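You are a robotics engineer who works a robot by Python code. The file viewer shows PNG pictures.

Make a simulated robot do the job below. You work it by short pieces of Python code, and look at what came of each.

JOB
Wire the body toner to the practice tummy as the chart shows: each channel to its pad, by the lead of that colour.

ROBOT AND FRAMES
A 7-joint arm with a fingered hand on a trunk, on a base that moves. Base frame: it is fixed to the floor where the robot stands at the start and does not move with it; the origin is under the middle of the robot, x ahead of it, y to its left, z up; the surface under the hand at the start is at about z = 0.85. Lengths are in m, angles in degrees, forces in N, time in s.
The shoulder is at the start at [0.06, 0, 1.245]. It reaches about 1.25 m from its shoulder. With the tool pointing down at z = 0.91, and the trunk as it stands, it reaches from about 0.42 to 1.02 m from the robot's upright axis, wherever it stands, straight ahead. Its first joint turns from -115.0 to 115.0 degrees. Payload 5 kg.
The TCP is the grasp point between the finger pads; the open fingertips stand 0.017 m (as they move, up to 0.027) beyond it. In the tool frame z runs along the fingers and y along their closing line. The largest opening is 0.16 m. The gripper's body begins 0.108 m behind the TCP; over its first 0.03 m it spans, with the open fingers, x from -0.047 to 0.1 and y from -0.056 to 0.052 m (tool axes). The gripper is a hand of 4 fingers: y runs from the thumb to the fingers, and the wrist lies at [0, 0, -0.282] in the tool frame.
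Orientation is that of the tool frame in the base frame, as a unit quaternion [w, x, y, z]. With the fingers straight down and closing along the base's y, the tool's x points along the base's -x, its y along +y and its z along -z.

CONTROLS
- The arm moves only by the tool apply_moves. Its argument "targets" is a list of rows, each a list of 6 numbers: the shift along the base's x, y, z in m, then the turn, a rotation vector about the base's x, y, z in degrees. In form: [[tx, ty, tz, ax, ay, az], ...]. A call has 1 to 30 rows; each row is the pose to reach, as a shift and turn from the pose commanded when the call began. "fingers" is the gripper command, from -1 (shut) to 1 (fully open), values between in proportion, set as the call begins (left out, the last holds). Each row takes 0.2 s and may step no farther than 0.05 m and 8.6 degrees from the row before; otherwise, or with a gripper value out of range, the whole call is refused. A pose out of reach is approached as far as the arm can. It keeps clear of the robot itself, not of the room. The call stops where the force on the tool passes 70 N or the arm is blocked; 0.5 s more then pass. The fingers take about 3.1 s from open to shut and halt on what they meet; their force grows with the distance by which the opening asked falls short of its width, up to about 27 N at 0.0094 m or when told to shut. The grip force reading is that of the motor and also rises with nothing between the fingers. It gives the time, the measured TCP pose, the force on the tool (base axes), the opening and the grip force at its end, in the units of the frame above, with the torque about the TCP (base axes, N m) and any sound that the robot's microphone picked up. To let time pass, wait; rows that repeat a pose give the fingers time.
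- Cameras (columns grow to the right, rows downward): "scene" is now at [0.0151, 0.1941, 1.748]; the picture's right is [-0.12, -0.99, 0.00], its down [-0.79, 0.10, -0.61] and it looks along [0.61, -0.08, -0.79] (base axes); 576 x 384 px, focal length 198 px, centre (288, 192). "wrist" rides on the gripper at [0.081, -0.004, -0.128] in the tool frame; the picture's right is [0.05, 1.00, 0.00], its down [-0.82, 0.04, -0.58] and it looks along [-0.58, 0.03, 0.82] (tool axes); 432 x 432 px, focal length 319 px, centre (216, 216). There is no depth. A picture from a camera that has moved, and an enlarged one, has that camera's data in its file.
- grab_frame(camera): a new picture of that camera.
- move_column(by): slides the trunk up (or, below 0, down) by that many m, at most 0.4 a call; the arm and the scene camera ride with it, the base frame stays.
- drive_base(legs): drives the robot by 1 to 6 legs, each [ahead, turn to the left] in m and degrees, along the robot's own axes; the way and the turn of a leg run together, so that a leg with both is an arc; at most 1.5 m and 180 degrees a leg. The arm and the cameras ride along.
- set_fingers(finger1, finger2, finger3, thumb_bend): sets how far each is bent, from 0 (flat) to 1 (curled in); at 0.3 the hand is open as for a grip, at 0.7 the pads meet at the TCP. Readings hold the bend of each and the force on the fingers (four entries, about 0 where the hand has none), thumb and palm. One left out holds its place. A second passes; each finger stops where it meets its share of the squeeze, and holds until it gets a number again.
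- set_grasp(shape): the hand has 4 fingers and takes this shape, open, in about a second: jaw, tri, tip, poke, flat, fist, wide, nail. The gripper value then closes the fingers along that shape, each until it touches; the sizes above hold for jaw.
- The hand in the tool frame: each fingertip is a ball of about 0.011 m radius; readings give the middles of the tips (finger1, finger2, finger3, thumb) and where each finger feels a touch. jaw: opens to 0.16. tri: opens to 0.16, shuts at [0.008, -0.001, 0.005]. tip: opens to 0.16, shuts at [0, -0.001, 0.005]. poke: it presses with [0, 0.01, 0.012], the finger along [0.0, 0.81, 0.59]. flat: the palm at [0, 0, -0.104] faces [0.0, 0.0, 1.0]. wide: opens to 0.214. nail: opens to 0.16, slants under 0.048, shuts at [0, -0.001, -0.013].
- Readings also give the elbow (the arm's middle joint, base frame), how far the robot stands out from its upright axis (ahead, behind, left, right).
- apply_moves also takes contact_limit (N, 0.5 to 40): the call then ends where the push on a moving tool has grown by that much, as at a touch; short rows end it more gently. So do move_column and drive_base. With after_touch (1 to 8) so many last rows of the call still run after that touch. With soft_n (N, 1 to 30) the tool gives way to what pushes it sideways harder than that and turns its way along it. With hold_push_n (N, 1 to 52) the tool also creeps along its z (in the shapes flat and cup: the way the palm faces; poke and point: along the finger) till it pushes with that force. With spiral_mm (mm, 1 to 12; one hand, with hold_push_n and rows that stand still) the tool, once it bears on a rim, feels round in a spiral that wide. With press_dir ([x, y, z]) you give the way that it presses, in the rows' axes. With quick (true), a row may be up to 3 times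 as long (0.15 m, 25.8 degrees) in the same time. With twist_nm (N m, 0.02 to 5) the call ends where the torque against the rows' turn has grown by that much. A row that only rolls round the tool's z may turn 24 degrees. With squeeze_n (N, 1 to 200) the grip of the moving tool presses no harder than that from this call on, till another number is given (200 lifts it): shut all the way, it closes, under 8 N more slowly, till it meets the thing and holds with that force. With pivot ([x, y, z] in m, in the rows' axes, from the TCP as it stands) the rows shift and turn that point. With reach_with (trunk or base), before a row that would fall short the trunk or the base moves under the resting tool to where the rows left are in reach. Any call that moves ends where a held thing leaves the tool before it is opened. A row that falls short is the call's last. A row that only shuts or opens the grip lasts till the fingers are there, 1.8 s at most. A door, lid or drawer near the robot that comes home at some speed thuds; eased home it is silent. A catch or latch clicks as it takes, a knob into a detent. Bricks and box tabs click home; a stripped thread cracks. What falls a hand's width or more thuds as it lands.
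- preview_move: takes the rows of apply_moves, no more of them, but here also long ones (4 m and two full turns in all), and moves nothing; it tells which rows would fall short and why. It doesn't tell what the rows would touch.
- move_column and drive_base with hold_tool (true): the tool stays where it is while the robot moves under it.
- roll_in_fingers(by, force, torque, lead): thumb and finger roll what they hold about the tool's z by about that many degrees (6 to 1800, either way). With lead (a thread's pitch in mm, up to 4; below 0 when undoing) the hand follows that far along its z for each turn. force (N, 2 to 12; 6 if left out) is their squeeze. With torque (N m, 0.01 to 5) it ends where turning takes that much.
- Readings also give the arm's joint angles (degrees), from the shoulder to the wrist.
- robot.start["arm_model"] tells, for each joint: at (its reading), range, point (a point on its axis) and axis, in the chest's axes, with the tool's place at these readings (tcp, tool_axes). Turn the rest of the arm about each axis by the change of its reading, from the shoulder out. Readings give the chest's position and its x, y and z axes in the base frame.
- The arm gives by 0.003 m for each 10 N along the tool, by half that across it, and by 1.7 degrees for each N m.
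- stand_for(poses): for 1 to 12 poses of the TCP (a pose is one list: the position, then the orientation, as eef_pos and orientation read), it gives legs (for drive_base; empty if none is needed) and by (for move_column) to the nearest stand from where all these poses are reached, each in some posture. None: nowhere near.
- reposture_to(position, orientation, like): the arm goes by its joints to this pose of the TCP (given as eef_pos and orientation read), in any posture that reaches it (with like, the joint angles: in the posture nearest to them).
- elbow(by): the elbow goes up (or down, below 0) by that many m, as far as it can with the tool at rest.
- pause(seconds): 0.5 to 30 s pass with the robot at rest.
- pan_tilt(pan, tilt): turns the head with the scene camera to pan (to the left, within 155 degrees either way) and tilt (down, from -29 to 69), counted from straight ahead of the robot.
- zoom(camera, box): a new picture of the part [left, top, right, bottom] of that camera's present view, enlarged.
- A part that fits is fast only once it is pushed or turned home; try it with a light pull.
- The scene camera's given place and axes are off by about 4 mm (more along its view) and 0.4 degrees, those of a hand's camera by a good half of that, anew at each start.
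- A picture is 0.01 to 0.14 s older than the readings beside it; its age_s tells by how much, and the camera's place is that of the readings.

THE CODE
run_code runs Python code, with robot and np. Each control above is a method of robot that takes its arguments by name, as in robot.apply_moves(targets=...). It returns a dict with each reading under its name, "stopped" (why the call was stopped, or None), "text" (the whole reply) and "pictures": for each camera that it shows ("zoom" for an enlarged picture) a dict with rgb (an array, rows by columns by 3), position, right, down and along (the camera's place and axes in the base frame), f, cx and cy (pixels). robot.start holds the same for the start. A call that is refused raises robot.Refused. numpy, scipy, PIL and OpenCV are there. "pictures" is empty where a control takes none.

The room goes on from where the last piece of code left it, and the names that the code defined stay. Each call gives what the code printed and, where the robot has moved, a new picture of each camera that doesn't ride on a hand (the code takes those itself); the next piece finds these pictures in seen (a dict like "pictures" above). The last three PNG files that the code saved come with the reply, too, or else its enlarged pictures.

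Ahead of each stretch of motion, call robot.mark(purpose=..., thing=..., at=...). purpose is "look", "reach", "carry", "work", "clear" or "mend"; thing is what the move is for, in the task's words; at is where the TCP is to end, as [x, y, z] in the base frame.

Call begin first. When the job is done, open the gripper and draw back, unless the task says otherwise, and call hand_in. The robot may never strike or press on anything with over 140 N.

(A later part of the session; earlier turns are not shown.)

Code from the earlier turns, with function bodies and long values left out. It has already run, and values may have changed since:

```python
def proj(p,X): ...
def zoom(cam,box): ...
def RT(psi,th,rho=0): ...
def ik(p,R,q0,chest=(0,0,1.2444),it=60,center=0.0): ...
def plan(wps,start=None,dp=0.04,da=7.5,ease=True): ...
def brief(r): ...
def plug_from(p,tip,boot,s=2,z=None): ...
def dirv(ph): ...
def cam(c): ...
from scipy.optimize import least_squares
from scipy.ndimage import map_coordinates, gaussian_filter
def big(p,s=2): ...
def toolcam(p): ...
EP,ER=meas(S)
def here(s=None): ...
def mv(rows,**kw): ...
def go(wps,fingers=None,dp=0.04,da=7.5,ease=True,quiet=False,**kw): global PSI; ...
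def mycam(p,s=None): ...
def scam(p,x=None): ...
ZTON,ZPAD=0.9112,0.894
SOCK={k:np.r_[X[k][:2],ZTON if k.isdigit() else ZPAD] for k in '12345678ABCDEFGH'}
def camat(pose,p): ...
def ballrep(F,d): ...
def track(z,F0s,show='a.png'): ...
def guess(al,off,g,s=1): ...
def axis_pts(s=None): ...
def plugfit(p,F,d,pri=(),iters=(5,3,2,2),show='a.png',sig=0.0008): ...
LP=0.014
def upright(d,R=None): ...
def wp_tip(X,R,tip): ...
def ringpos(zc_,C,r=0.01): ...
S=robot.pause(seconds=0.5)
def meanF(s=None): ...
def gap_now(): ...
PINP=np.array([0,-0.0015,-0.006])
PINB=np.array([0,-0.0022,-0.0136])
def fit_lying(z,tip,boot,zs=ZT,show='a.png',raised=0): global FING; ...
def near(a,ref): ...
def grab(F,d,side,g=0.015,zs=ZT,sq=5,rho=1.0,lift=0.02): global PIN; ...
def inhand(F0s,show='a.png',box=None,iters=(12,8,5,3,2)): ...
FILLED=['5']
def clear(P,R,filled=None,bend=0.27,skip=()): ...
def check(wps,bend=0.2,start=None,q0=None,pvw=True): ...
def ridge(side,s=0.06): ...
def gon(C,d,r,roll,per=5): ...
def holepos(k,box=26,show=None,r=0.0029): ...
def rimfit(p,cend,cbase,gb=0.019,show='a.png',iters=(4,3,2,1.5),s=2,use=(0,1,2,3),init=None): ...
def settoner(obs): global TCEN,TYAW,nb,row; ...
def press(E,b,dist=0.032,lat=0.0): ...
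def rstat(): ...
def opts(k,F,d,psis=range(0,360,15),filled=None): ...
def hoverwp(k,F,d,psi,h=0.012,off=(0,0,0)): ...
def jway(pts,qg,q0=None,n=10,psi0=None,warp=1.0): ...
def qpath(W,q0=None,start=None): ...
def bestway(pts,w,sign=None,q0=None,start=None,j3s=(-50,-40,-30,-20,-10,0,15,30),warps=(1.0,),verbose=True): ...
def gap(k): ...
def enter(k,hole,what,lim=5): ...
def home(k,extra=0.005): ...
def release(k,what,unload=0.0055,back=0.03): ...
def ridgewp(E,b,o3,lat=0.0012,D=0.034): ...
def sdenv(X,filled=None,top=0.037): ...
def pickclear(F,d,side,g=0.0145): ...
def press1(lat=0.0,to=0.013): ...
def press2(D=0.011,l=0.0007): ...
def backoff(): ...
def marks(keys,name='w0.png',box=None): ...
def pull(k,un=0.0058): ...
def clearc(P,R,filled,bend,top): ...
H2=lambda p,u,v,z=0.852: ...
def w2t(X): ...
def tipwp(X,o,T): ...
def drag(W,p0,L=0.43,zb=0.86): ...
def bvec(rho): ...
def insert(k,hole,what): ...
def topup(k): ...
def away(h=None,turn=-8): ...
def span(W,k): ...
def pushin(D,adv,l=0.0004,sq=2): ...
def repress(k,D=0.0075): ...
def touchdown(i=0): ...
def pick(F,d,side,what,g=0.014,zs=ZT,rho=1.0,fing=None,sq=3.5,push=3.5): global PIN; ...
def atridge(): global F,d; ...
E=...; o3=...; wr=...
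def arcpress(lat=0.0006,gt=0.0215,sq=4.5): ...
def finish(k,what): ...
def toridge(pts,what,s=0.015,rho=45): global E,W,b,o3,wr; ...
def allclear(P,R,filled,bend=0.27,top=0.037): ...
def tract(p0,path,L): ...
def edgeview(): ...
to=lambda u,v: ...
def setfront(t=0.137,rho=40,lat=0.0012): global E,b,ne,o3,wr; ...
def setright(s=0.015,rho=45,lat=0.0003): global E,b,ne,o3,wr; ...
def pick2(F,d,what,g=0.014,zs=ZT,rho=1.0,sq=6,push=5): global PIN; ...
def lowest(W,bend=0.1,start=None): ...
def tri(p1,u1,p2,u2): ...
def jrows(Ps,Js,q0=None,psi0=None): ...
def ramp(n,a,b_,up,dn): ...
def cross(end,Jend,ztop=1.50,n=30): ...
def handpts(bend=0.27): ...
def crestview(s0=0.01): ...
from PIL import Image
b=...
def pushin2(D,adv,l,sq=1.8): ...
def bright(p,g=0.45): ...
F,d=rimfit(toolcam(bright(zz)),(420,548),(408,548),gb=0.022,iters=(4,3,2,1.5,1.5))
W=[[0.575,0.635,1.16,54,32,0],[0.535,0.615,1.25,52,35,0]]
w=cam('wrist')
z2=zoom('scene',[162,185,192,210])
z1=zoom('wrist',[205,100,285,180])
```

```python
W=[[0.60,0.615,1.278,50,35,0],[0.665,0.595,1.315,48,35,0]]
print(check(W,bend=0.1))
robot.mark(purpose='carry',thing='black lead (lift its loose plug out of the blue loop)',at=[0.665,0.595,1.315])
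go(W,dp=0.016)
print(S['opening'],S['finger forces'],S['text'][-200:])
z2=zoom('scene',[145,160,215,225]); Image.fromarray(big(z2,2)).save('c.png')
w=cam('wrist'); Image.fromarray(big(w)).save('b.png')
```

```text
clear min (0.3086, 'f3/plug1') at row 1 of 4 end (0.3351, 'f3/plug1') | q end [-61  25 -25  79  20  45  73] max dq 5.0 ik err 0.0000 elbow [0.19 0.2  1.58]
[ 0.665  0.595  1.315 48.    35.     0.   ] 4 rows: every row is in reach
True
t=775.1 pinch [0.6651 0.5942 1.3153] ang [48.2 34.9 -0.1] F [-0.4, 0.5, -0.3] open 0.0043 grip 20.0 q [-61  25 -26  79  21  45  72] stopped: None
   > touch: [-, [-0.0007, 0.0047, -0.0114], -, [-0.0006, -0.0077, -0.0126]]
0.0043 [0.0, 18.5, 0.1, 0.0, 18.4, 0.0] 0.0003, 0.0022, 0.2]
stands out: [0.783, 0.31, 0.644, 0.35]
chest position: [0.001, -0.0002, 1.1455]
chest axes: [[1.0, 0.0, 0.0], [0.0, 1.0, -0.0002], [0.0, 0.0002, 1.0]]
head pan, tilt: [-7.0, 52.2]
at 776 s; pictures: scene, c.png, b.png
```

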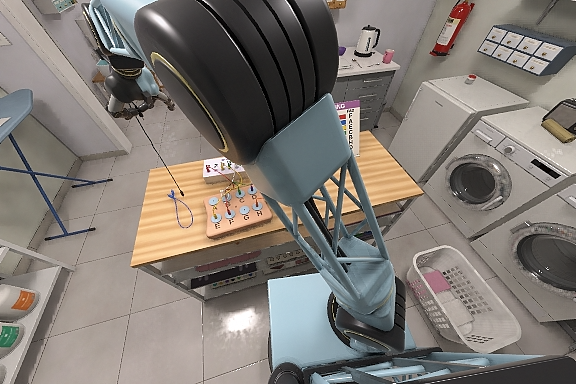

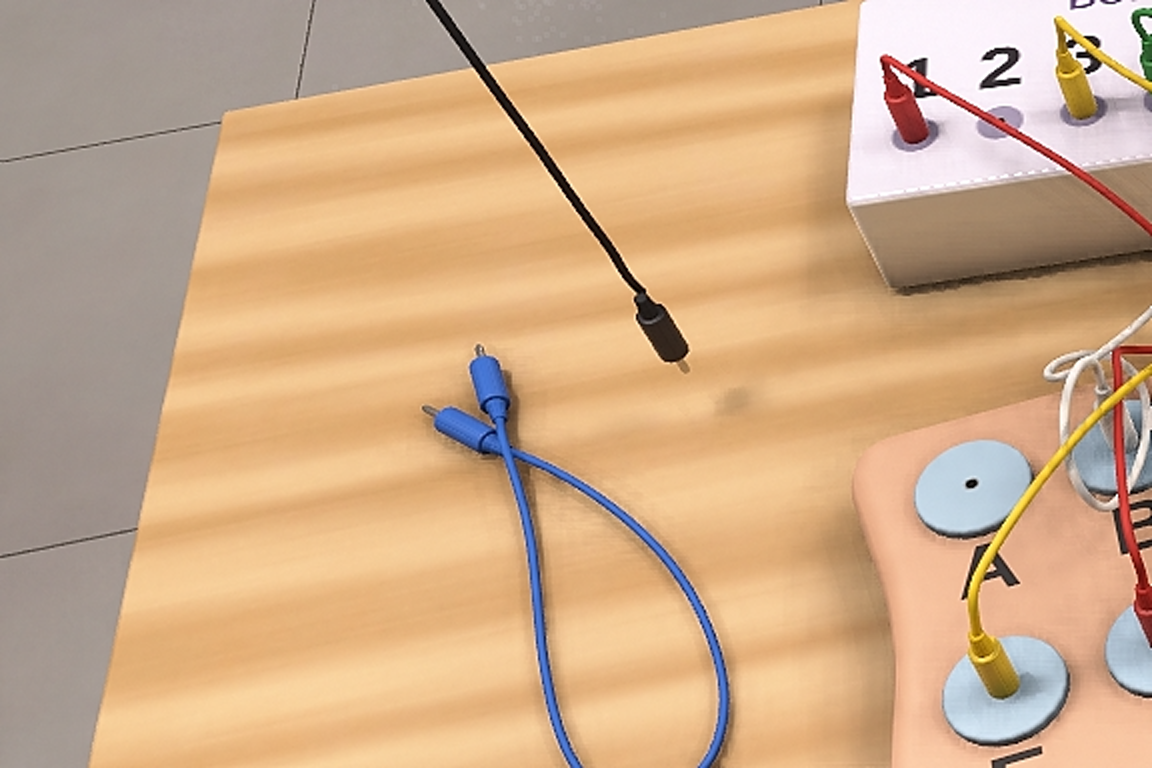

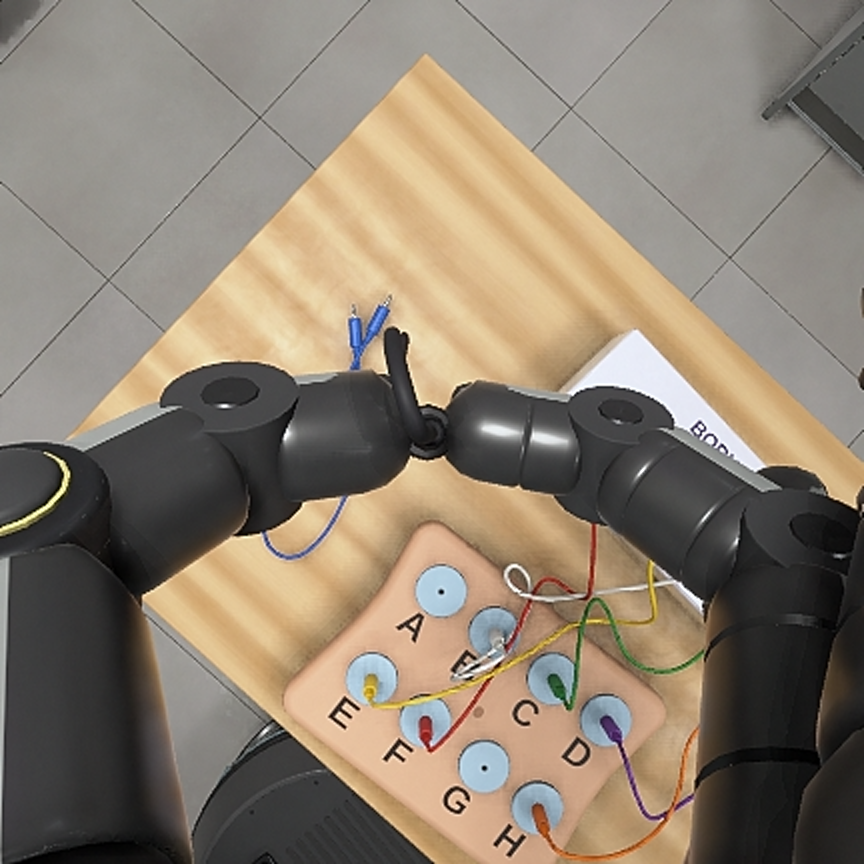

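```python
print(here(),S['joint angles'])
P_,rows=cross([0.60,-0.03,1.42],[0,-10,66,-108])
wG=hoverwp('G',F,d,292,0.014);print(np.round(wG,3))
```

```text
[ 0.6651  0.5942  1.3153 48.1626 34.9305 -0.1189] [-61.1, 24.6, -25.7, 78.9, 21.2, 45.2, 72.0]
max step 0.035 turn 7.9 total 161
[ 0.67  0.59  1.32 48.43 34.94 -0.26] [-61  25 -26  78  21  46  72] [0.19 0.2  1.58]
[ 0.66  0.59  1.4  57.12 35.45  4.89] [-59  24 -25  70  20  54  64] [0.2  0.19 1.59]
[ 0.66  0.55  1.48 75.76 31.75 18.28] [-55  21 -22  63  16  62  43] [0.2  0.17 1.6 ]
[ 0.65  0.48  1.5  94.97 21.77 27.3 ] [-51  14 -19  69  12  64  22] [0.17 0.12 1.62]
[  0.64   0.39   1.5  116.32   7.9   31.61] [-45   7 -15  77   9  64   0] [0.14 0.07 1.64]
[  0.63   0.3    1.5  138.27  -7.5   30.33] [-38   1 -12  83   5  65 -22] [0.11 0.03 1.64]
[  0.62   0.21   1.5  157.26 -20.5   22.93] [-29  -4  -9  88   1  65 -43] [ 0.07 -0.    1.65]
[  0.62   0.12   1.5  171.61 -28.3   10.74] [-20  -7  -6  92  -3  65 -65] [ 0.04 -0.01  1.65]
[  0.61   0.03   1.49 183.09 -28.72  -4.01] [-10  -9  -3  95  -6  66 -86] [ 0.02 -0.01  1.65]
[  0.6   -0.02   1.43 196.36 -19.71 -14.51] [  -3   -8   -1   99   -9   66 -104] [ 0.03 -0.    1.65]
[  0.6   -0.03   1.42 199.54 -17.1  -15.91] [  -2   -7    0  100  -10   66 -108]
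[  0.524   0.328   0.945 292.     36.13    1.827]
at 776 s; pictures: none, as the robot has not moved
```

```python
pr=robot.preview_move(targets=[[float(v) for v in r] for r in rows]);print(pr['text'][:200])
if 'every row is in reach' in pr['text']:
    robot.mark(purpose='carry',thing='black lead (over the wired leads, toward pad G)',at=[0.60,-0.03,1.42])
    mv(rows);PSI=P_[-1][3];brief(S)
    W=bestway([[0.60,-0.028,1.34],[0.58,0.055,1.235],[0.548,0.205,1.11],[wG[0]+0.003,wG[1]-0.02,1.01]],wG,1)
    print(check(W,bend=0.1));lowest(W);print(np.round(W,3))
    w=cam('wrist'); Image.fromarray(big(w)).save('b.png')
```

```text
every row is in reach
fingertips at the last pose, as now bent (base frame): [[0.547, 0.05, 1.368], [0.597, -0.018, 1.414], [0.602, 0.067, 1.385], [0.605, -0.043, 1.424]]
t=787.0 pinch [ 0.601  -0.0294  1.42  ] ang [199.5 -17.2 -15.8] F [0.5, 0.1, -0.4] open 0.0042 grip 20.2 q [ -41   -9  -34  100  -17   67 -102] stopped: None
   > touch: [-, [-0.0013, 0.0045, -0.0113], -, [-0.001, -0.0084, -0.0118]]
cost 263 aim [ -49   37    0  109  -36   60 -127] warp 1.0 ends [ -58   37  -10  109  -30   57 -133] rows 16 max dq 4 psi 292
cost 263 aim [ -57   37  -10  109  -30   57 -132] warp 1.0 ends [ -58   37  -12  109  -29   57 -133] rows 16 max dq 5 psi 292
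cost 264 aim [ -65   39  -20  109  -24   55 -138] warp 1.0 ends [ -59   37  -13  109  -29   56 -134] rows 16 max dq 5 psi 292
clear min (0.0455, 'f2/plugH') at row 16 of 16 end (0.0455, 'f2/plugH') | q end [ -58   37  -10  109  -30   57 -133] max dq 4.0 ik err 0.0000 elbow [0.25 0.28 1.52]
[  0.524   0.328   0.945 292.     36.13    1.827] 16 rows: every row is in reach
True
f1(0.53,0.06,1.324) f2(0.59,0.01,1.361)
f1(0.51,0.06,1.249) f2(0.58,0.02,1.283)
f3(0.53,0.13,1.190) f2(0.56,0.07,1.228)
f3(0.49,0.17,1.136) f2(0.54,0.12,1.176)
f3(0.46,0.21,1.090) f2(0.52,0.17,1.130)
f3(0.44,0.25,1.045) f2(0.51,0.22,1.083)
f3(0.42,0.28,1.002) f2(0.51,0.27,1.035)
f3(0.41,0.30,0.948) f2(0.51,0.31,0.971)
f3(0.41,0.30,0.917) th(0.54,0.33,0.933)
[[  0.6    -0.029   1.356 204.806  -8.306 -19.003]
 [  0.596  -0.013   1.302 212.587  -0.13  -20.509]
 [  0.585   0.034   1.255 224.295   7.361 -20.514]
 [  0.574   0.08    1.211 235.904  14.353 -19.576]
 [  0.564   0.128   1.172 247.518  20.419 -17.784]
 [  0.554   0.177   1.134 258.757  25.594 -15.195]
 [  0.544   0.224   1.094 269.166  29.861 -11.827]
 [  0.533   0.274   1.052 278.943  32.822  -8.11 ]
 [  0.526   0.31    1.005 286.588  34.829  -3.733]
 [  0.524   0.328   0.945 292.     36.13    1.827]]
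at 788 s; pictures: scene, b.png
```

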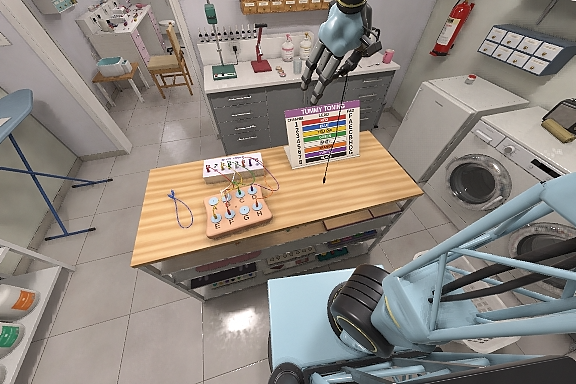

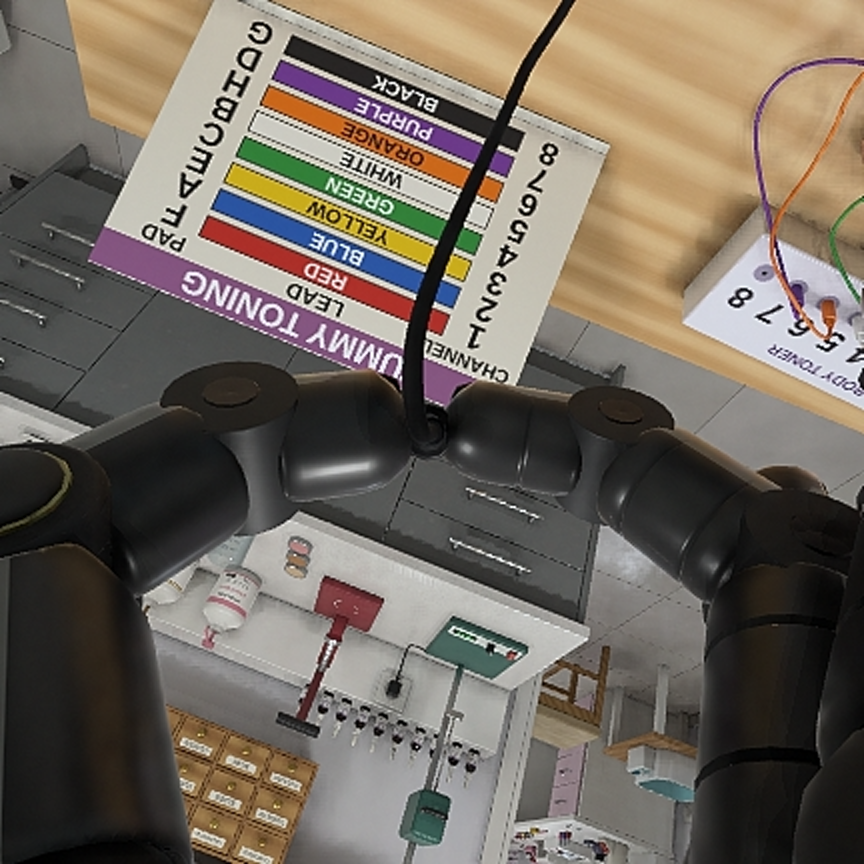

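```python
robot.mark(purpose='carry',thing='plug of the black lead to pad G',at=[float(v) for v in wG[:3]])
go(W,dp=0.028)
print(S['opening'],S['finger forces'])
zz=zoom('wrist',[176,166,256,246])
F,d=rimfit(toolcam(bright(zz)),None,None,gb=0.022,iters=(6,4,3,2,1.5),init=(F,d))
p=marks(['G','F','H','C','B','D'])
```

```text
t=793.9 pinch [0.5228 0.3275 0.9441] ang [292.2  36.    1.7] F [0.5, -0.2, -1.4] open 0.0042 grip 20.1 q [ -58   37  -11  109  -30   56 -133] stopped: None
   > touch: [-, [-0.0008, 0.0037, -0.0109], -, [-0.0007, -0.0086, -0.0121]]
0.0042 [0.0, 19.1, 0.0, 0.1, 19.1, 0.1]
score 49 radii [0.0028 0.0039 0.006  0.006 ]
face [-0.0133 -0.0031  0.0052] alpha 53.7 skew -2.2 tip [-0.0216 -0.0036  0.0165] err 0.00 n 0 axis z at x=0: -0.0129
   ball line: 23.1 mm behind the face, off axis 0.4 mm
   world dir [ 0.0064  0.0072 -1.    ]
at 794 s; pictures: scene, a.png, w0.png
```

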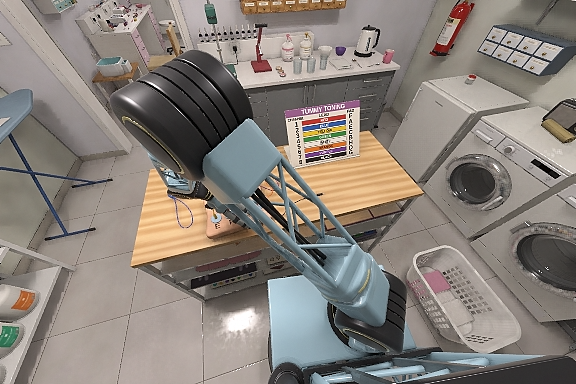

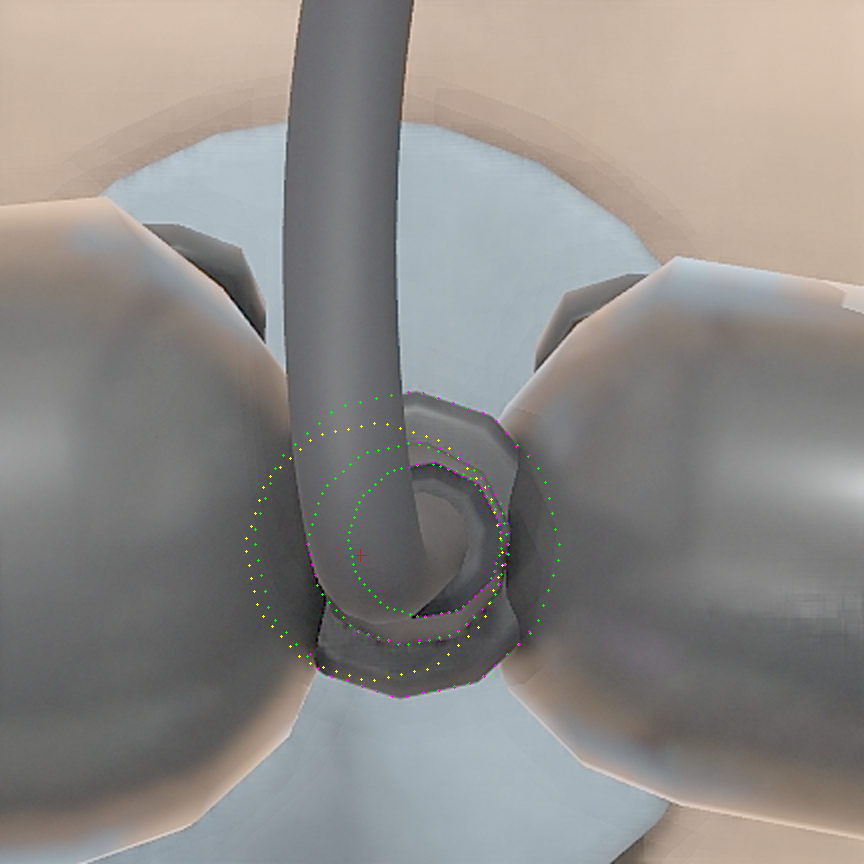

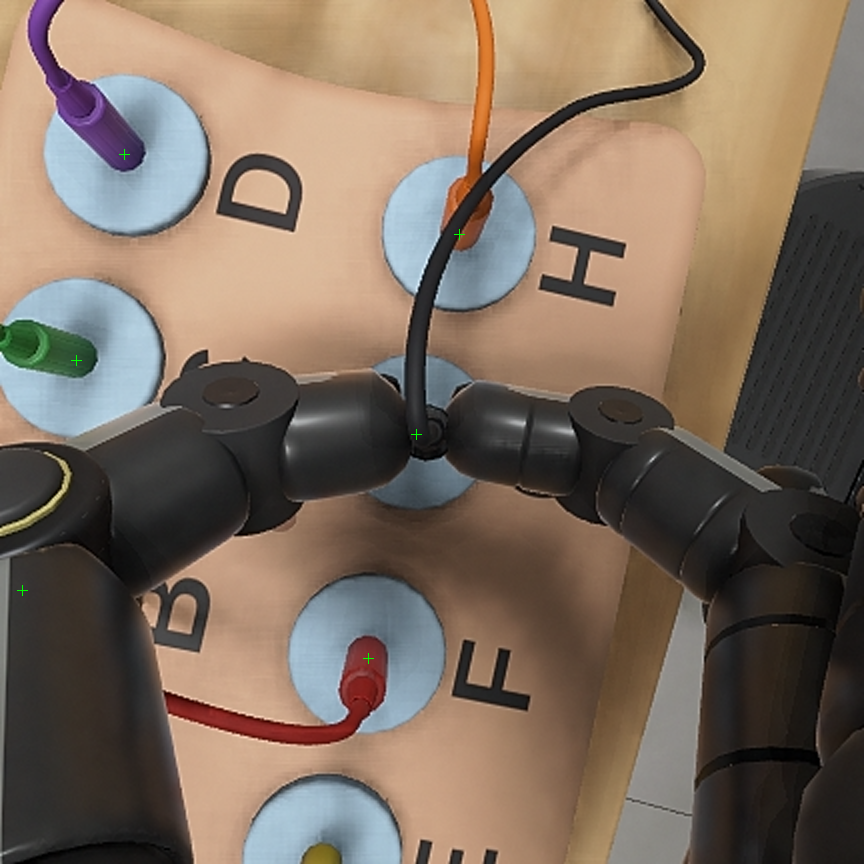

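```python
def padfit(p,c0,Z=ZPAD,r0=0.0225,show=None,s=2):
    im=np.asarray(p['rgb']).astype(float);blue=gaussian_filter(im[...,2]-im[...,0],0.7);lum=im.mean(2)
    pts=[]
    for a in np.radians(np.arange(0,360,3)):
        rs=np.linspace(r0-0.004,r0+0.004,81);X=np.array([c0[0],c0[1],Z])+np.outer(rs,[np.cos(a),np.sin(a),0]);uv=proj(p,X)
        if (uv<2).any() or (uv>im.shape[0]-2).any(): continue
        v=map_coordinates(blue,[uv[:,1]-.5,uv[:,0]-.5],order=1);l=map_coordinates(lum,[uv[:,1]-.5,uv[:,0]-.5],order=1)
        if v[:10].min()<12 or v[-10:].max()>-25 or l[:10].min()<100 or l[-10:].min()<80: continue
        m=(v[:10].mean()+v[-10:].mean())/2;i=np.argmax(v<m);pts.append(X[i-1]+(X[i]-X[i-1])*(v[i-1]-m)/(v[i-1]-v[i]))
    pts=np.array(pts);sol=least_squares(lambda x:np.linalg.norm(pts[:,:2]-x[:2],axis=1)-x[2],[c0[0],c0[1],r0],loss='soft_l1',f_scale=0.0002)
    return sol.x,len(pts),np.std(sol.fun),pts
for k in 'GHFD':
    u=proj(p,SOCK[k]);pz=mycam(zoom('wrist',[max(0,u[0]-55),max(0,u[1]-55),max(0,u[0]-55)+110,max(0,u[1]-55)+110]))
    try:
        x,n,e,pts=padfit(pz,SOCK[k]);print(k,'off',(x[:2]-SOCK[k][:2]).round(4),'r %.4f n %d e %.5f'%(x[2],n,e))
    except Exception as ex: print(k,ex)
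print('tip',EP+ER@(F+d*LP),SOCK['G'])
```

```text
G off [ 0.0003 -0.0006] r 0.0228 n 25 e 0.00005
H off [ 0.0002 -0.    ] r 0.0228 n 102 e 0.00015
F off [ 0.0007 -0.0012] r 0.0228 n 76 e 0.00011
D off [-0.001  -0.0003] r 0.0231 n 109 e 0.00029
tip [0.5232 0.3274 0.9071] [0.5236 0.3273 0.894 ]
at 794 s; pictures: 1199_zoom.png, 1200_zoom.png, 1201_zoom.png
```

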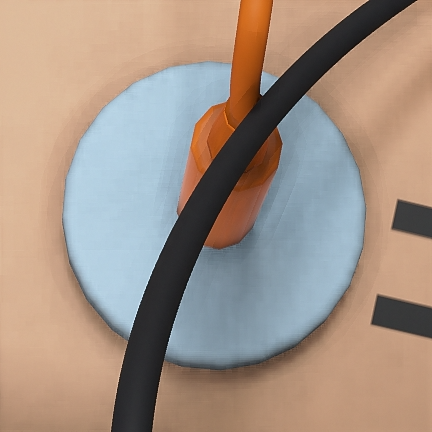

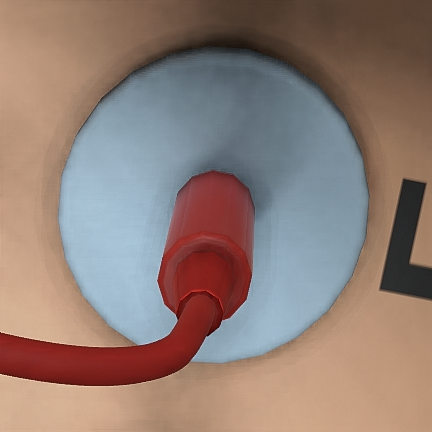

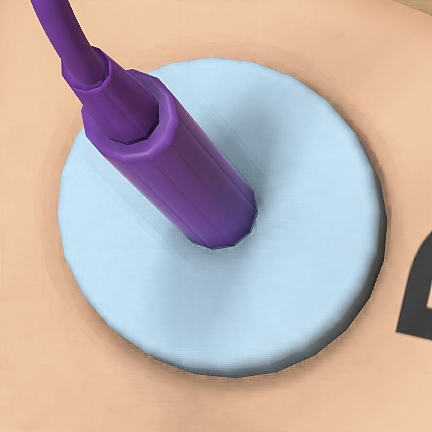

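```python
k='G';what='plug of the black lead in pad G'
if insert(k,SOCK[k]+np.array([0.0003,-0.0006,0]),what): finish(k,what)
print(here(),S['opening'])
w=cam('wrist'); Image.fromarray(big(w)).save('b.png')
```

```text
tip off [0.1 0.1 4.2]
stopped face above 5.7 mm side [0.1 0.7] F [0.2, -0.8, -0.6] [0.0, 19.5, 0.0, 0.1, 19.1, 0.0] [None, [-0.0008, 0.0042, -0.0113], None, [-0.0011, -0.008, -0.0123]] False
stopped face above -0.1 F [0.1, -0.2, 1.8] snap True
pressed [ 2.87 -0.04 16.65] face above -0.4 False [0.0, 26.8, 0.0, 0.0, 29.6, 0.1] [None, [-0.0016, 0.0041, -0.009], None, [-0.004, -0.0087, -0.0084]] [0.22, 0.74, 0.27, 0.59]
pull from -3.0 N: stopped in row 4: the force on the tool changed by as much as was asked; the commanded pose now lies on the row's line, as far along as the tool got [1.2, 0.0, -0.2] rose 1.4
open 0.0237 [-0.3, 0.8, -0.2] [0.0, 0.0, 0.1, 0.0, 0.1, 0.0]
[  0.523    0.3268   0.9179 292.0967  36.451    2.5554] 0.0237
at 803 s; pictures: scene, b.png
```

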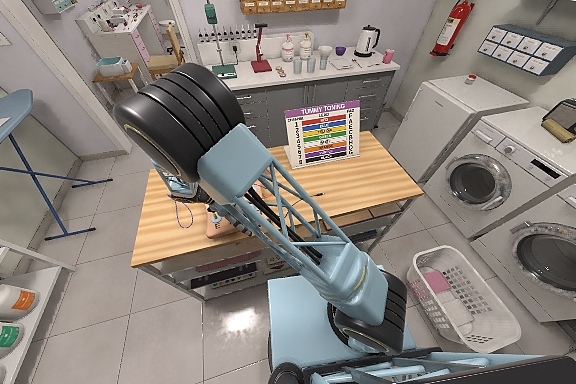

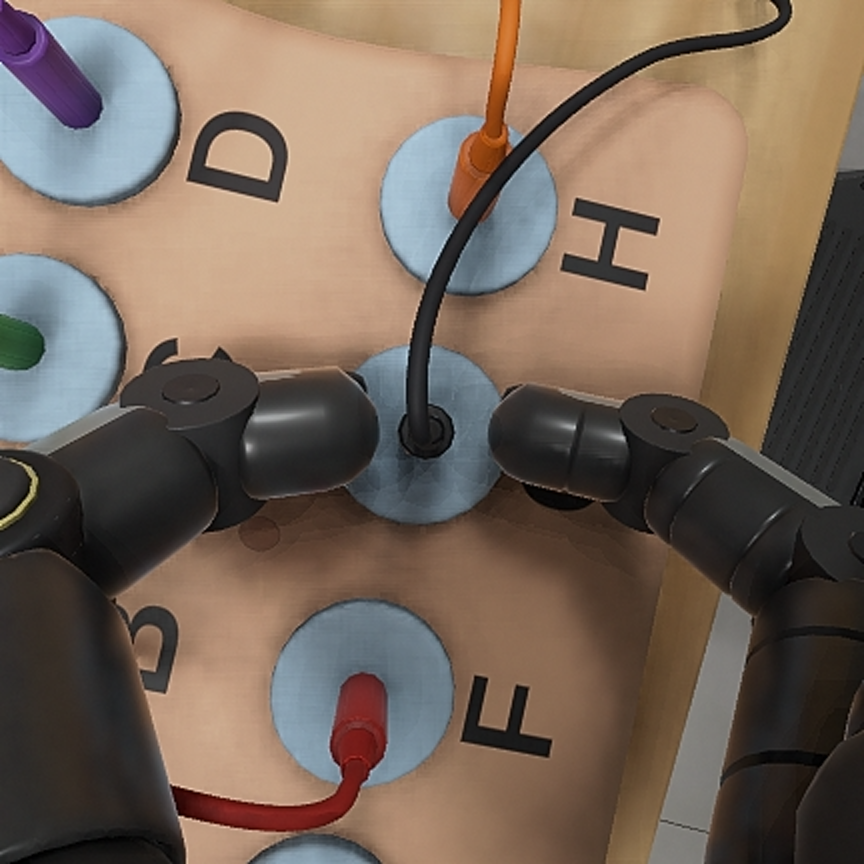

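```python
print(FILLED)
z2=scam(zoom('scene',[295,175,345,212])); Image.fromarray(big(z2,2)).save('c.png')
```

```text
['5', 'B', 'F', '1', 'E', '3', '4', 'C', 'D', '7', 'H', '6', 'G']
at 803 s; pictures: c.png
```

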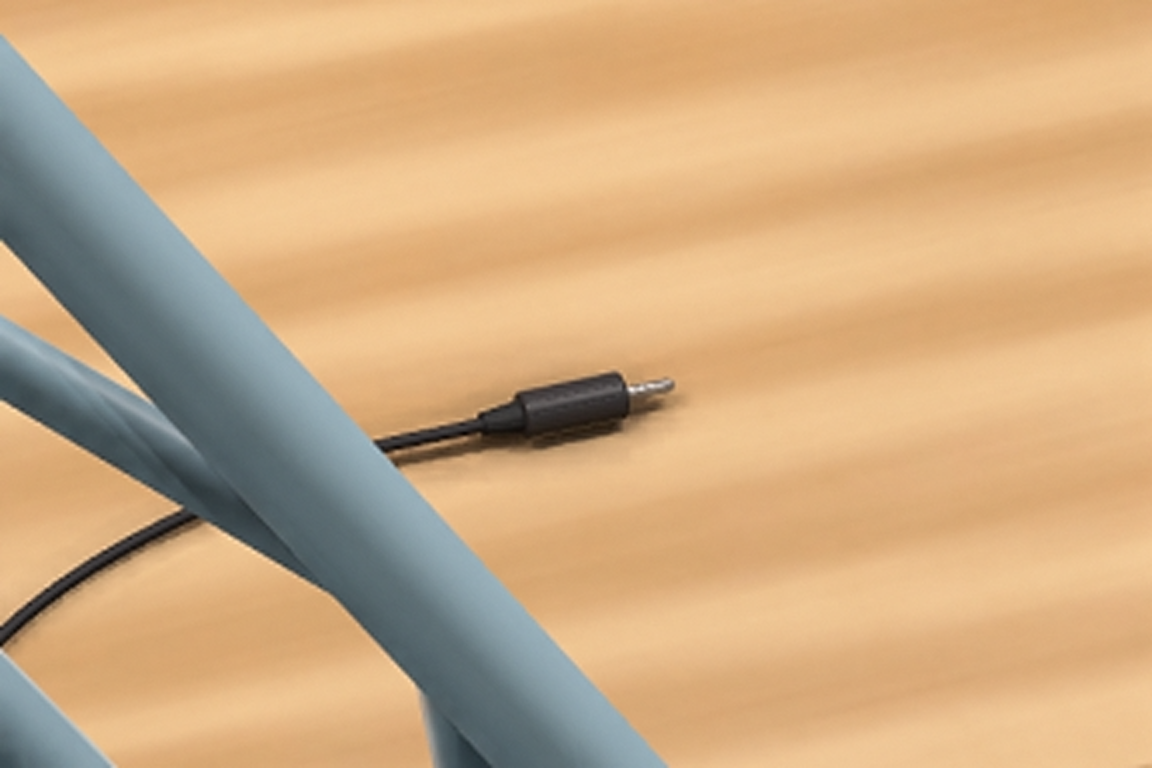

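```python
Fl,phl,L=plug_from(z2,(675,383),(480,424));print(Fl,phl,L)
PIN=PINP;h=here();Gp=Fl-dirv(phl)*0.014
wh=[Gp[0],Gp[1],0.895,phl-180,0,1]
p1=h[:3]-ER[:,2]*0.022;p2=p1+[0,0,0.035]
st=list(p2)+list(h[3:]);R=RT(*st[3:]);q0,_=ik(np.array(st[:3])-R@PIN,R,np.array(S['joint angles']),S['chest position'])
W=[list(p1)+list(h[3:]),st]+bestway([[0.52,0.29,1.04],[0.56,0.10,1.045],[Gp[0]-0.005,Gp[1]+0.02,0.975]],wh,1,q0=q0,start=st)
print(check(W,bend=0.02));lowest(W,0.02)
```

```text
[ 0.595  -0.0563  0.856 ] 277.0786721475978 0.05037487172004676
cost 393 aim [-21  33 -30 123  33  31 -41] warp 1.0 ends [-27  35 -38 123  41  33 -48] rows 27 max dq 5 psi 97
cost 397 aim [-12  31 -20 123  22  28 -32] warp 1.0 ends [-27  35 -37 123  40  33 -47] rows 27 max dq 4 psi 97
cost 402 aim [ -4  30 -10 123  11  27 -22] warp 1.0 ends [-26  35 -36 123  39  33 -47] rows 27 max dq 4 psi 97
clear min (0.0159, 'th/plugG') at row 1 of 29 end (0.045, 'f1/table') | q end [-27  35 -38 123  41  33 -48] max dq 5.0 ik err 0.0000 elbow [0.35 0.12 1.53]
[ 0.593 -0.042  0.895 97.079  0.     1.   ] 29 rows: every row is in reach
True
f3(0.39,0.31,0.930) th(0.54,0.35,0.940)
f3(0.39,0.32,0.979) f2(0.50,0.32,0.997)
f3(0.40,0.33,0.995) f2(0.50,0.31,1.020)
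f3(0.41,0.34,1.007) f2(0.50,0.29,1.033)
f3(0.43,0.33,1.012) f2(0.51,0.26,1.035)
f3(0.46,0.32,1.016) f2(0.52,0.23,1.036)
f3(0.50,0.30,1.023) f2(0.53,0.20,1.038)
f3(0.54,0.27,1.030) f2(0.54,0.16,1.039)
f1(0.52,0.23,1.037) f2(0.56,0.13,1.040)
f1(0.56,0.21,1.040) th(0.56,0.06,1.038)
f1(0.60,0.17,1.033) th(0.56,0.03,1.026)
f1(0.63,0.13,1.016) th(0.57,-0.00,1.005)
f3(0.70,0.03,0.989) th(0.57,-0.03,0.978)
f3(0.72,-0.02,0.953) th(0.57,-0.04,0.943)
f1(0.71,0.00,0.895) th(0.57,-0.04,0.891)
f1(0.71,0.00,0.895) th(0.57,-0.04,0.891)
at 803 s; pictures: scene
```

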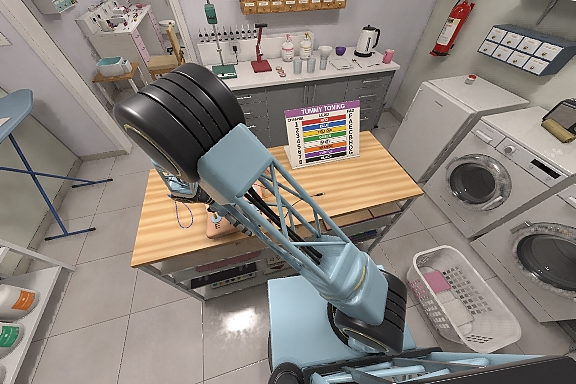

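```python
robot.mark(purpose='reach',thing='other plug of the black lead',at=[float(v) for v in wh[:3]])
go(W)
z=mycam(zoom('wrist',[136,96,296,256])); Image.fromarray(big(z,2)).save('a.png')
z2=zoom('scene',[190,140,340,240]); Image.fromarray(big(z2,2)).save('c.png')
```

```text
t=810.6 pinch [ 0.5936 -0.0429  0.8952] ang [96.8  0.2  0.9] F [-0.9, 0.1, -0.5] open 0.0233 grip 0.0 q [-27  35 -38 123  41  34 -48] stopped: None
at 811 s; pictures: scene, a.png, c.png
```

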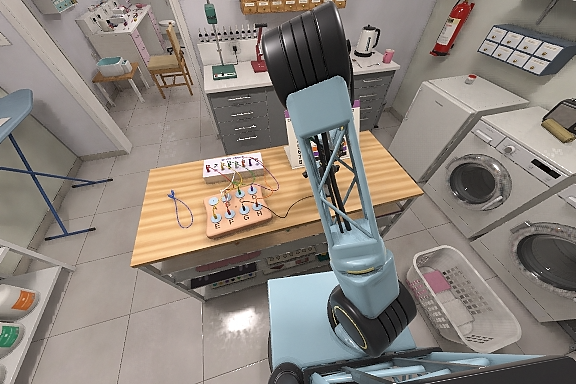

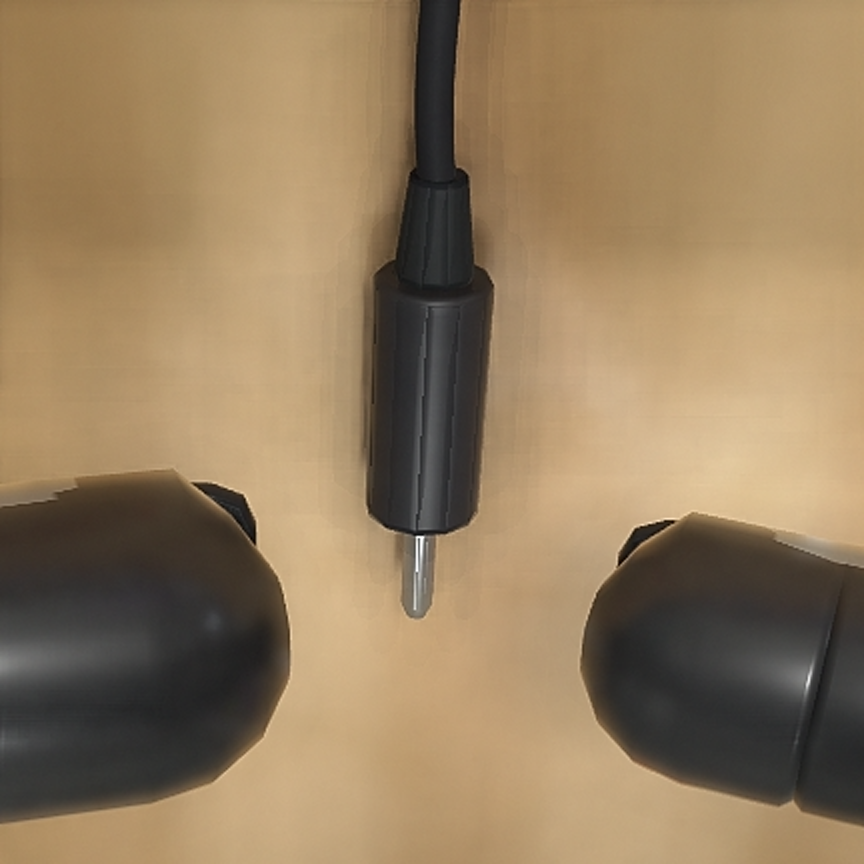

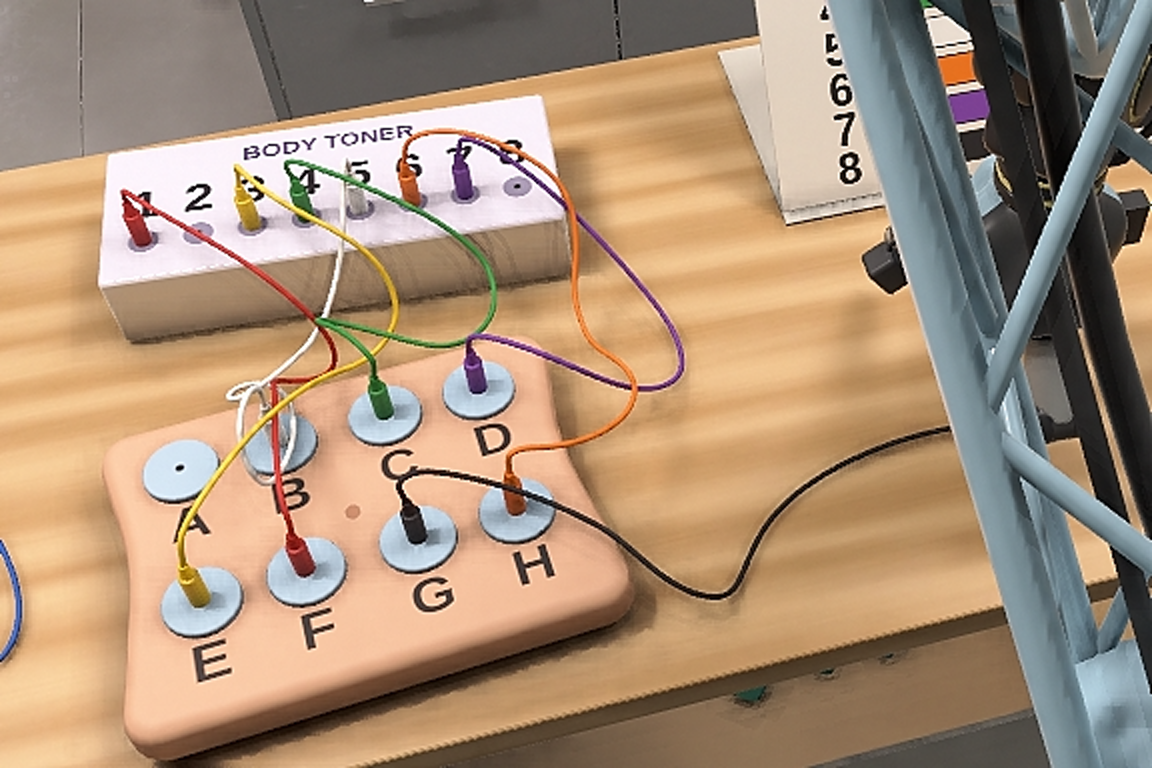

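```python
Fp,dp_,ph=fit_lying(z,(416,617),(440,177));print(pickclear(Fp,dp_,-1))
setright(0.044,46,0.0008);print(E,b,o3,wr)
G=Fp-dp_*0.014
PIN=PINB; st=[G[0],G[1],0.887,near(ph+180,PSI),0,1]; R=RT(*st[3:]); q0,_=ik(np.array(st[:3])-R@PIN,R,np.array(S['joint angles']),S['chest position'])
W=bestway([[0.60,-0.02,0.97],[0.66,0.06,1.07],[0.76,0.15,1.05],[0.80,0.19,0.985]],wr,-1,q0=q0,start=st,j3s=(-50,-40,-30),warps=(1.0,1.25))
print(check(W,bend=0.1,start=st,q0=q0,pvw=False)); lowest(W,0.1,st);print(np.round(W,3))
PIN=PINP
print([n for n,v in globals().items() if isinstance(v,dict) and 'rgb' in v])
```

```text
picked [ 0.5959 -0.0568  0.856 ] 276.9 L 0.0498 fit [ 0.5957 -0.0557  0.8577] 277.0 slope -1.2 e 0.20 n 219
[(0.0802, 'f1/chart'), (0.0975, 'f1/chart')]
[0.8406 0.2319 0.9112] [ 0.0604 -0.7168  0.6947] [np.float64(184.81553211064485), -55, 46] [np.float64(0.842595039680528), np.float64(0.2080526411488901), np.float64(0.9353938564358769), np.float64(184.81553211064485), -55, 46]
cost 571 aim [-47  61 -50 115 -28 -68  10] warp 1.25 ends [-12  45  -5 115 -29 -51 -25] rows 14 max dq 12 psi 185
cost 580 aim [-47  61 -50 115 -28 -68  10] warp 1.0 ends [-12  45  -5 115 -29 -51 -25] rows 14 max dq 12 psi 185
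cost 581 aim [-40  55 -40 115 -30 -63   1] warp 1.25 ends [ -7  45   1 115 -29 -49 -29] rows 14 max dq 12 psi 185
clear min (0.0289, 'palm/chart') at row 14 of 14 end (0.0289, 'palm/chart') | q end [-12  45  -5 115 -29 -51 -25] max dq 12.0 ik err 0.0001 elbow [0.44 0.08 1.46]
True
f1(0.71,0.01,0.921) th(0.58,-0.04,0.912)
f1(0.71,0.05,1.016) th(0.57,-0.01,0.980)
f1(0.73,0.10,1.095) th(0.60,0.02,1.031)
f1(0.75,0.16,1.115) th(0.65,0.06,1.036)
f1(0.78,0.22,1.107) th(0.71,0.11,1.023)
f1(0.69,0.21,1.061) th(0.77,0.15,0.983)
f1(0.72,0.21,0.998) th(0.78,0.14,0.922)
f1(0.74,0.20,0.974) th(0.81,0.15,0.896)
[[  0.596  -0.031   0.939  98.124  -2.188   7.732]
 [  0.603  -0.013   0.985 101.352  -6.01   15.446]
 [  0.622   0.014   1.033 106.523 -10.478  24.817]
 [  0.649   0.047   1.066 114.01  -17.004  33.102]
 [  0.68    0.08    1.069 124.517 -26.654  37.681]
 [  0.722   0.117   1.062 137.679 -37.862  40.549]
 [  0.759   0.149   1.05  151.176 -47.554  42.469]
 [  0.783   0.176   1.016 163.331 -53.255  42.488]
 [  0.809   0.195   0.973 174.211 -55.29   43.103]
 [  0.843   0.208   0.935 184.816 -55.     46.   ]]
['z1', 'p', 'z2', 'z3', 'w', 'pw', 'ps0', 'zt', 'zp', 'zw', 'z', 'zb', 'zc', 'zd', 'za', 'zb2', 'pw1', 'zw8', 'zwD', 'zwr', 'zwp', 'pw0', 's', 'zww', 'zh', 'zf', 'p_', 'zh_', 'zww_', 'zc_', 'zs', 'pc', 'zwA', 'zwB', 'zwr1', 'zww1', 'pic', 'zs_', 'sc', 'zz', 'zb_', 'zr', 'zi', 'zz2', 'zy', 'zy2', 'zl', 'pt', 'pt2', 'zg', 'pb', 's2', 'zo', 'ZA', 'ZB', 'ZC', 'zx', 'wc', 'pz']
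at 811 s; pictures: a.png
```

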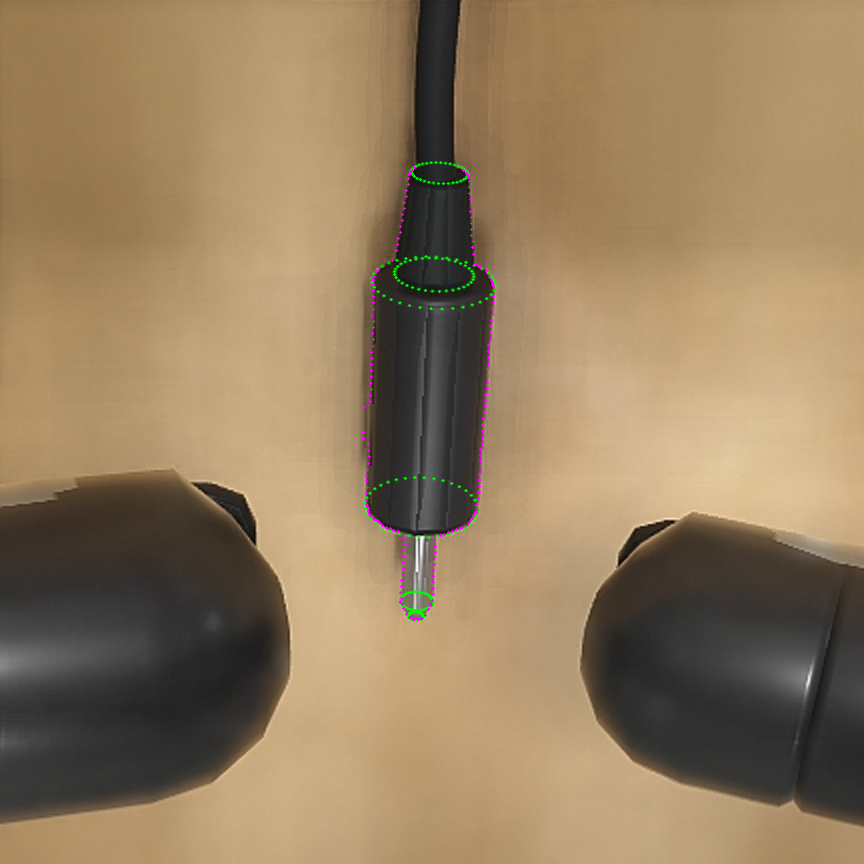

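```python
PIN=PINB
W=bestway([[0.596,-0.028,0.97],[0.61,0.02,1.11],[0.67,0.09,1.175],[0.76,0.155,1.135],[0.808,0.185,1.02]],wr,-1,q0=q0,start=st,j3s=(-50,-40),warps=(1.0,1.25))
print(check(W,bend=0.1,start=st,q0=q0,pvw=False)); lowest(W,0.1,st);print(np.round(W,3))
P,_=plan(W,st,dp=0.03,ease=False);print(np.linalg.norm(P[:,:3]-SOCK['G']-[0,0,0.04],axis=1).round(3))
for p_ in P[::2]:
    R=RT(*p_[3:]);v=SOCK['G']+[0,0,0.02]-p_[:3];v/=np.linalg.norm(v);print(np.round(R.T@v,2),end=' ')
PIN=PINP
```

```text
cost 623 aim [-40  55 -40 115 -30 -63   1] warp 1.25 ends [-28  49 -25 115 -30 -57 -11] rows 18 max dq 10 psi 185
cost 634 aim [-40  55 -40 115 -30 -63   1] warp 1.0 ends [-32  50 -29 115 -30 -59  -7] rows 18 max dq 18 psi 185
cost 636 aim [-47  61 -50 115 -28 -68  10] warp 1.25 ends [-30  49 -26 115 -30 -58 -10] rows 18 max dq 9 psi 185
clear min (0.0289, 'palm/chart') at row 18 of 18 end (0.0289, 'palm/chart') | q end [-28  49 -25 115 -30 -57 -11] max dq 10.0 ik err 0.0002 elbow [0.42 0.17 1.44]
True
f1(0.71,0.01,0.920) th(0.58,-0.04,0.912)
f1(0.70,0.03,1.016) th(0.56,-0.03,0.983)
f1(0.70,0.06,1.111) th(0.57,-0.01,1.048)
f1(0.70,0.10,1.194) th(0.59,0.03,1.104)
f1(0.73,0.16,1.241) th(0.64,0.07,1.137)
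f1(0.65,0.17,1.215) th(0.71,0.11,1.119)
f1(0.69,0.20,1.155) th(0.72,0.12,1.072)
f1(0.71,0.21,1.079) th(0.76,0.13,1.002)
f1(0.73,0.21,1.008) th(0.79,0.14,0.932)
f1(0.74,0.20,0.974) th(0.81,0.15,0.896)
[[  0.595  -0.031   0.955  97.729  -0.837   9.205]
 [  0.599  -0.015   1.023 100.368  -2.865  19.327]
 [  0.606   0.009   1.089 104.668  -5.595  30.59 ]
 [  0.625   0.043   1.142 112.074 -10.927  40.988]
 [  0.668   0.088   1.175 124.766 -22.042  48.294]
 [  0.723   0.13    1.159 140.686 -37.074  48.794]
 [  0.768   0.16    1.125 154.759 -48.679  47.275]
 [  0.793   0.176   1.062 165.004 -53.751  44.623]
 [  0.817   0.191   0.997 174.646 -55.357  43.897]
 [  0.843   0.208   0.935 184.816 -55.     46.   ]]
[0.372 0.368 0.364 0.362 0.361 0.362 0.363 0.365 0.366 0.367 0.369 0.369 0.365 0.361 0.358 0.355 0.351 0.343 0.336 0.332 0.33  0.331 0.334 0.341]
[ 1.   -0.07 -0.  ] [ 0.99 -0.09  0.12] [ 0.96 -0.14  0.23] [ 0.92 -0.22  0.31] [ 0.88 -0.34  0.33] [ 0.86 -0.45  0.25] [ 0.87 -0.48  0.09] [ 0.89 -0.43 -0.11] [ 0.9  -0.32 -0.3 ] [ 0.89 -0.16 -0.42] [ 0.86  0.01 -0.51] [ 0.82  0.17 -0.54]
at 811 s; pictures: none, as the robot has not moved
```

```python
ok=pick2(Fp,dp_,'other plug of the black lead'); print(ok)
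z=zoom('wrist',[136,96,296,256]); Image.fromarray(big(z,2)).save('a.png')
```

```text
down [ 0.5952 -0.0411  0.8548] [0.0, 0.1, 0.0, 0.1, 0.5, 0.0] [None, None, None, [0.0003, -0.024, -0.002]] True
shut 0.006 [3.3, 4.1, 3.3, 0.0, 4.3, 0.0] [[0.0295, 0.112, 0.0029], [0.0004, 0.0044, -0.0091], [-0.0302, 0.1128, 0.0033], [-0.0002, -0.0084, -0.0084]]
0.0047 [0.1, 4.1, 0.1, 0.0, 4.1, 0.1] [None, [-0.0002, 0.0035, -0.0092], None, [-0.0004, -0.0076, -0.0087]]
True
at 817 s; pictures: scene, a.png
```

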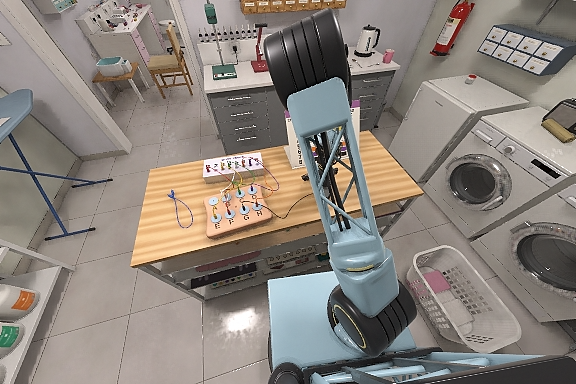

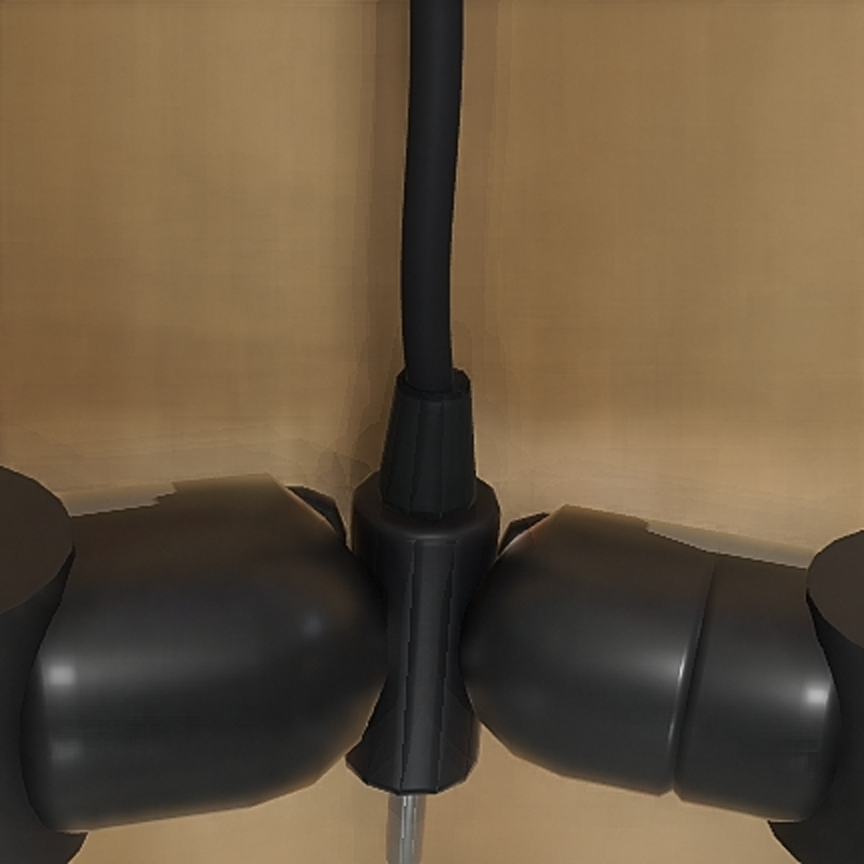

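```python
robot.mark(purpose='carry',thing='other plug of the black lead (to seat it in the pinch on the toner edge)',at=[float(v) for v in wr[:3]])
go(W[:9],dp=0.03,da=6)
print(S['opening'],S['finger forces'],S.get('touch'))
pw=mycam(cam('wrist')); Image.fromarray(big(pw)).save('b.png')
z2=scam(zoom('scene',[190,135,320,235])); Image.fromarray(big(z2,2)).save('c.png')
```

```text
t=822.0 pinch [0.8166 0.1911 0.9957] ang [174.2 -54.8  43.5] F [0.8, 0.7, 0.7] open 0.0047 grip 5.2 q [-34  39 -27 122 -18 -48 -16] stopped: None
   > touch: [-, [-0.0002, 0.0042, -0.0084], -, [0.0002, -0.0068, -0.0086]]
0.0047 [0.0, 3.8, 0.0, 0.0, 4.0, 0.0] [None, [-0.0002, 0.0042, -0.0084], None, [0.0002, -0.0068, -0.0086]]
at 822 s; pictures: scene, b.png, c.png
```

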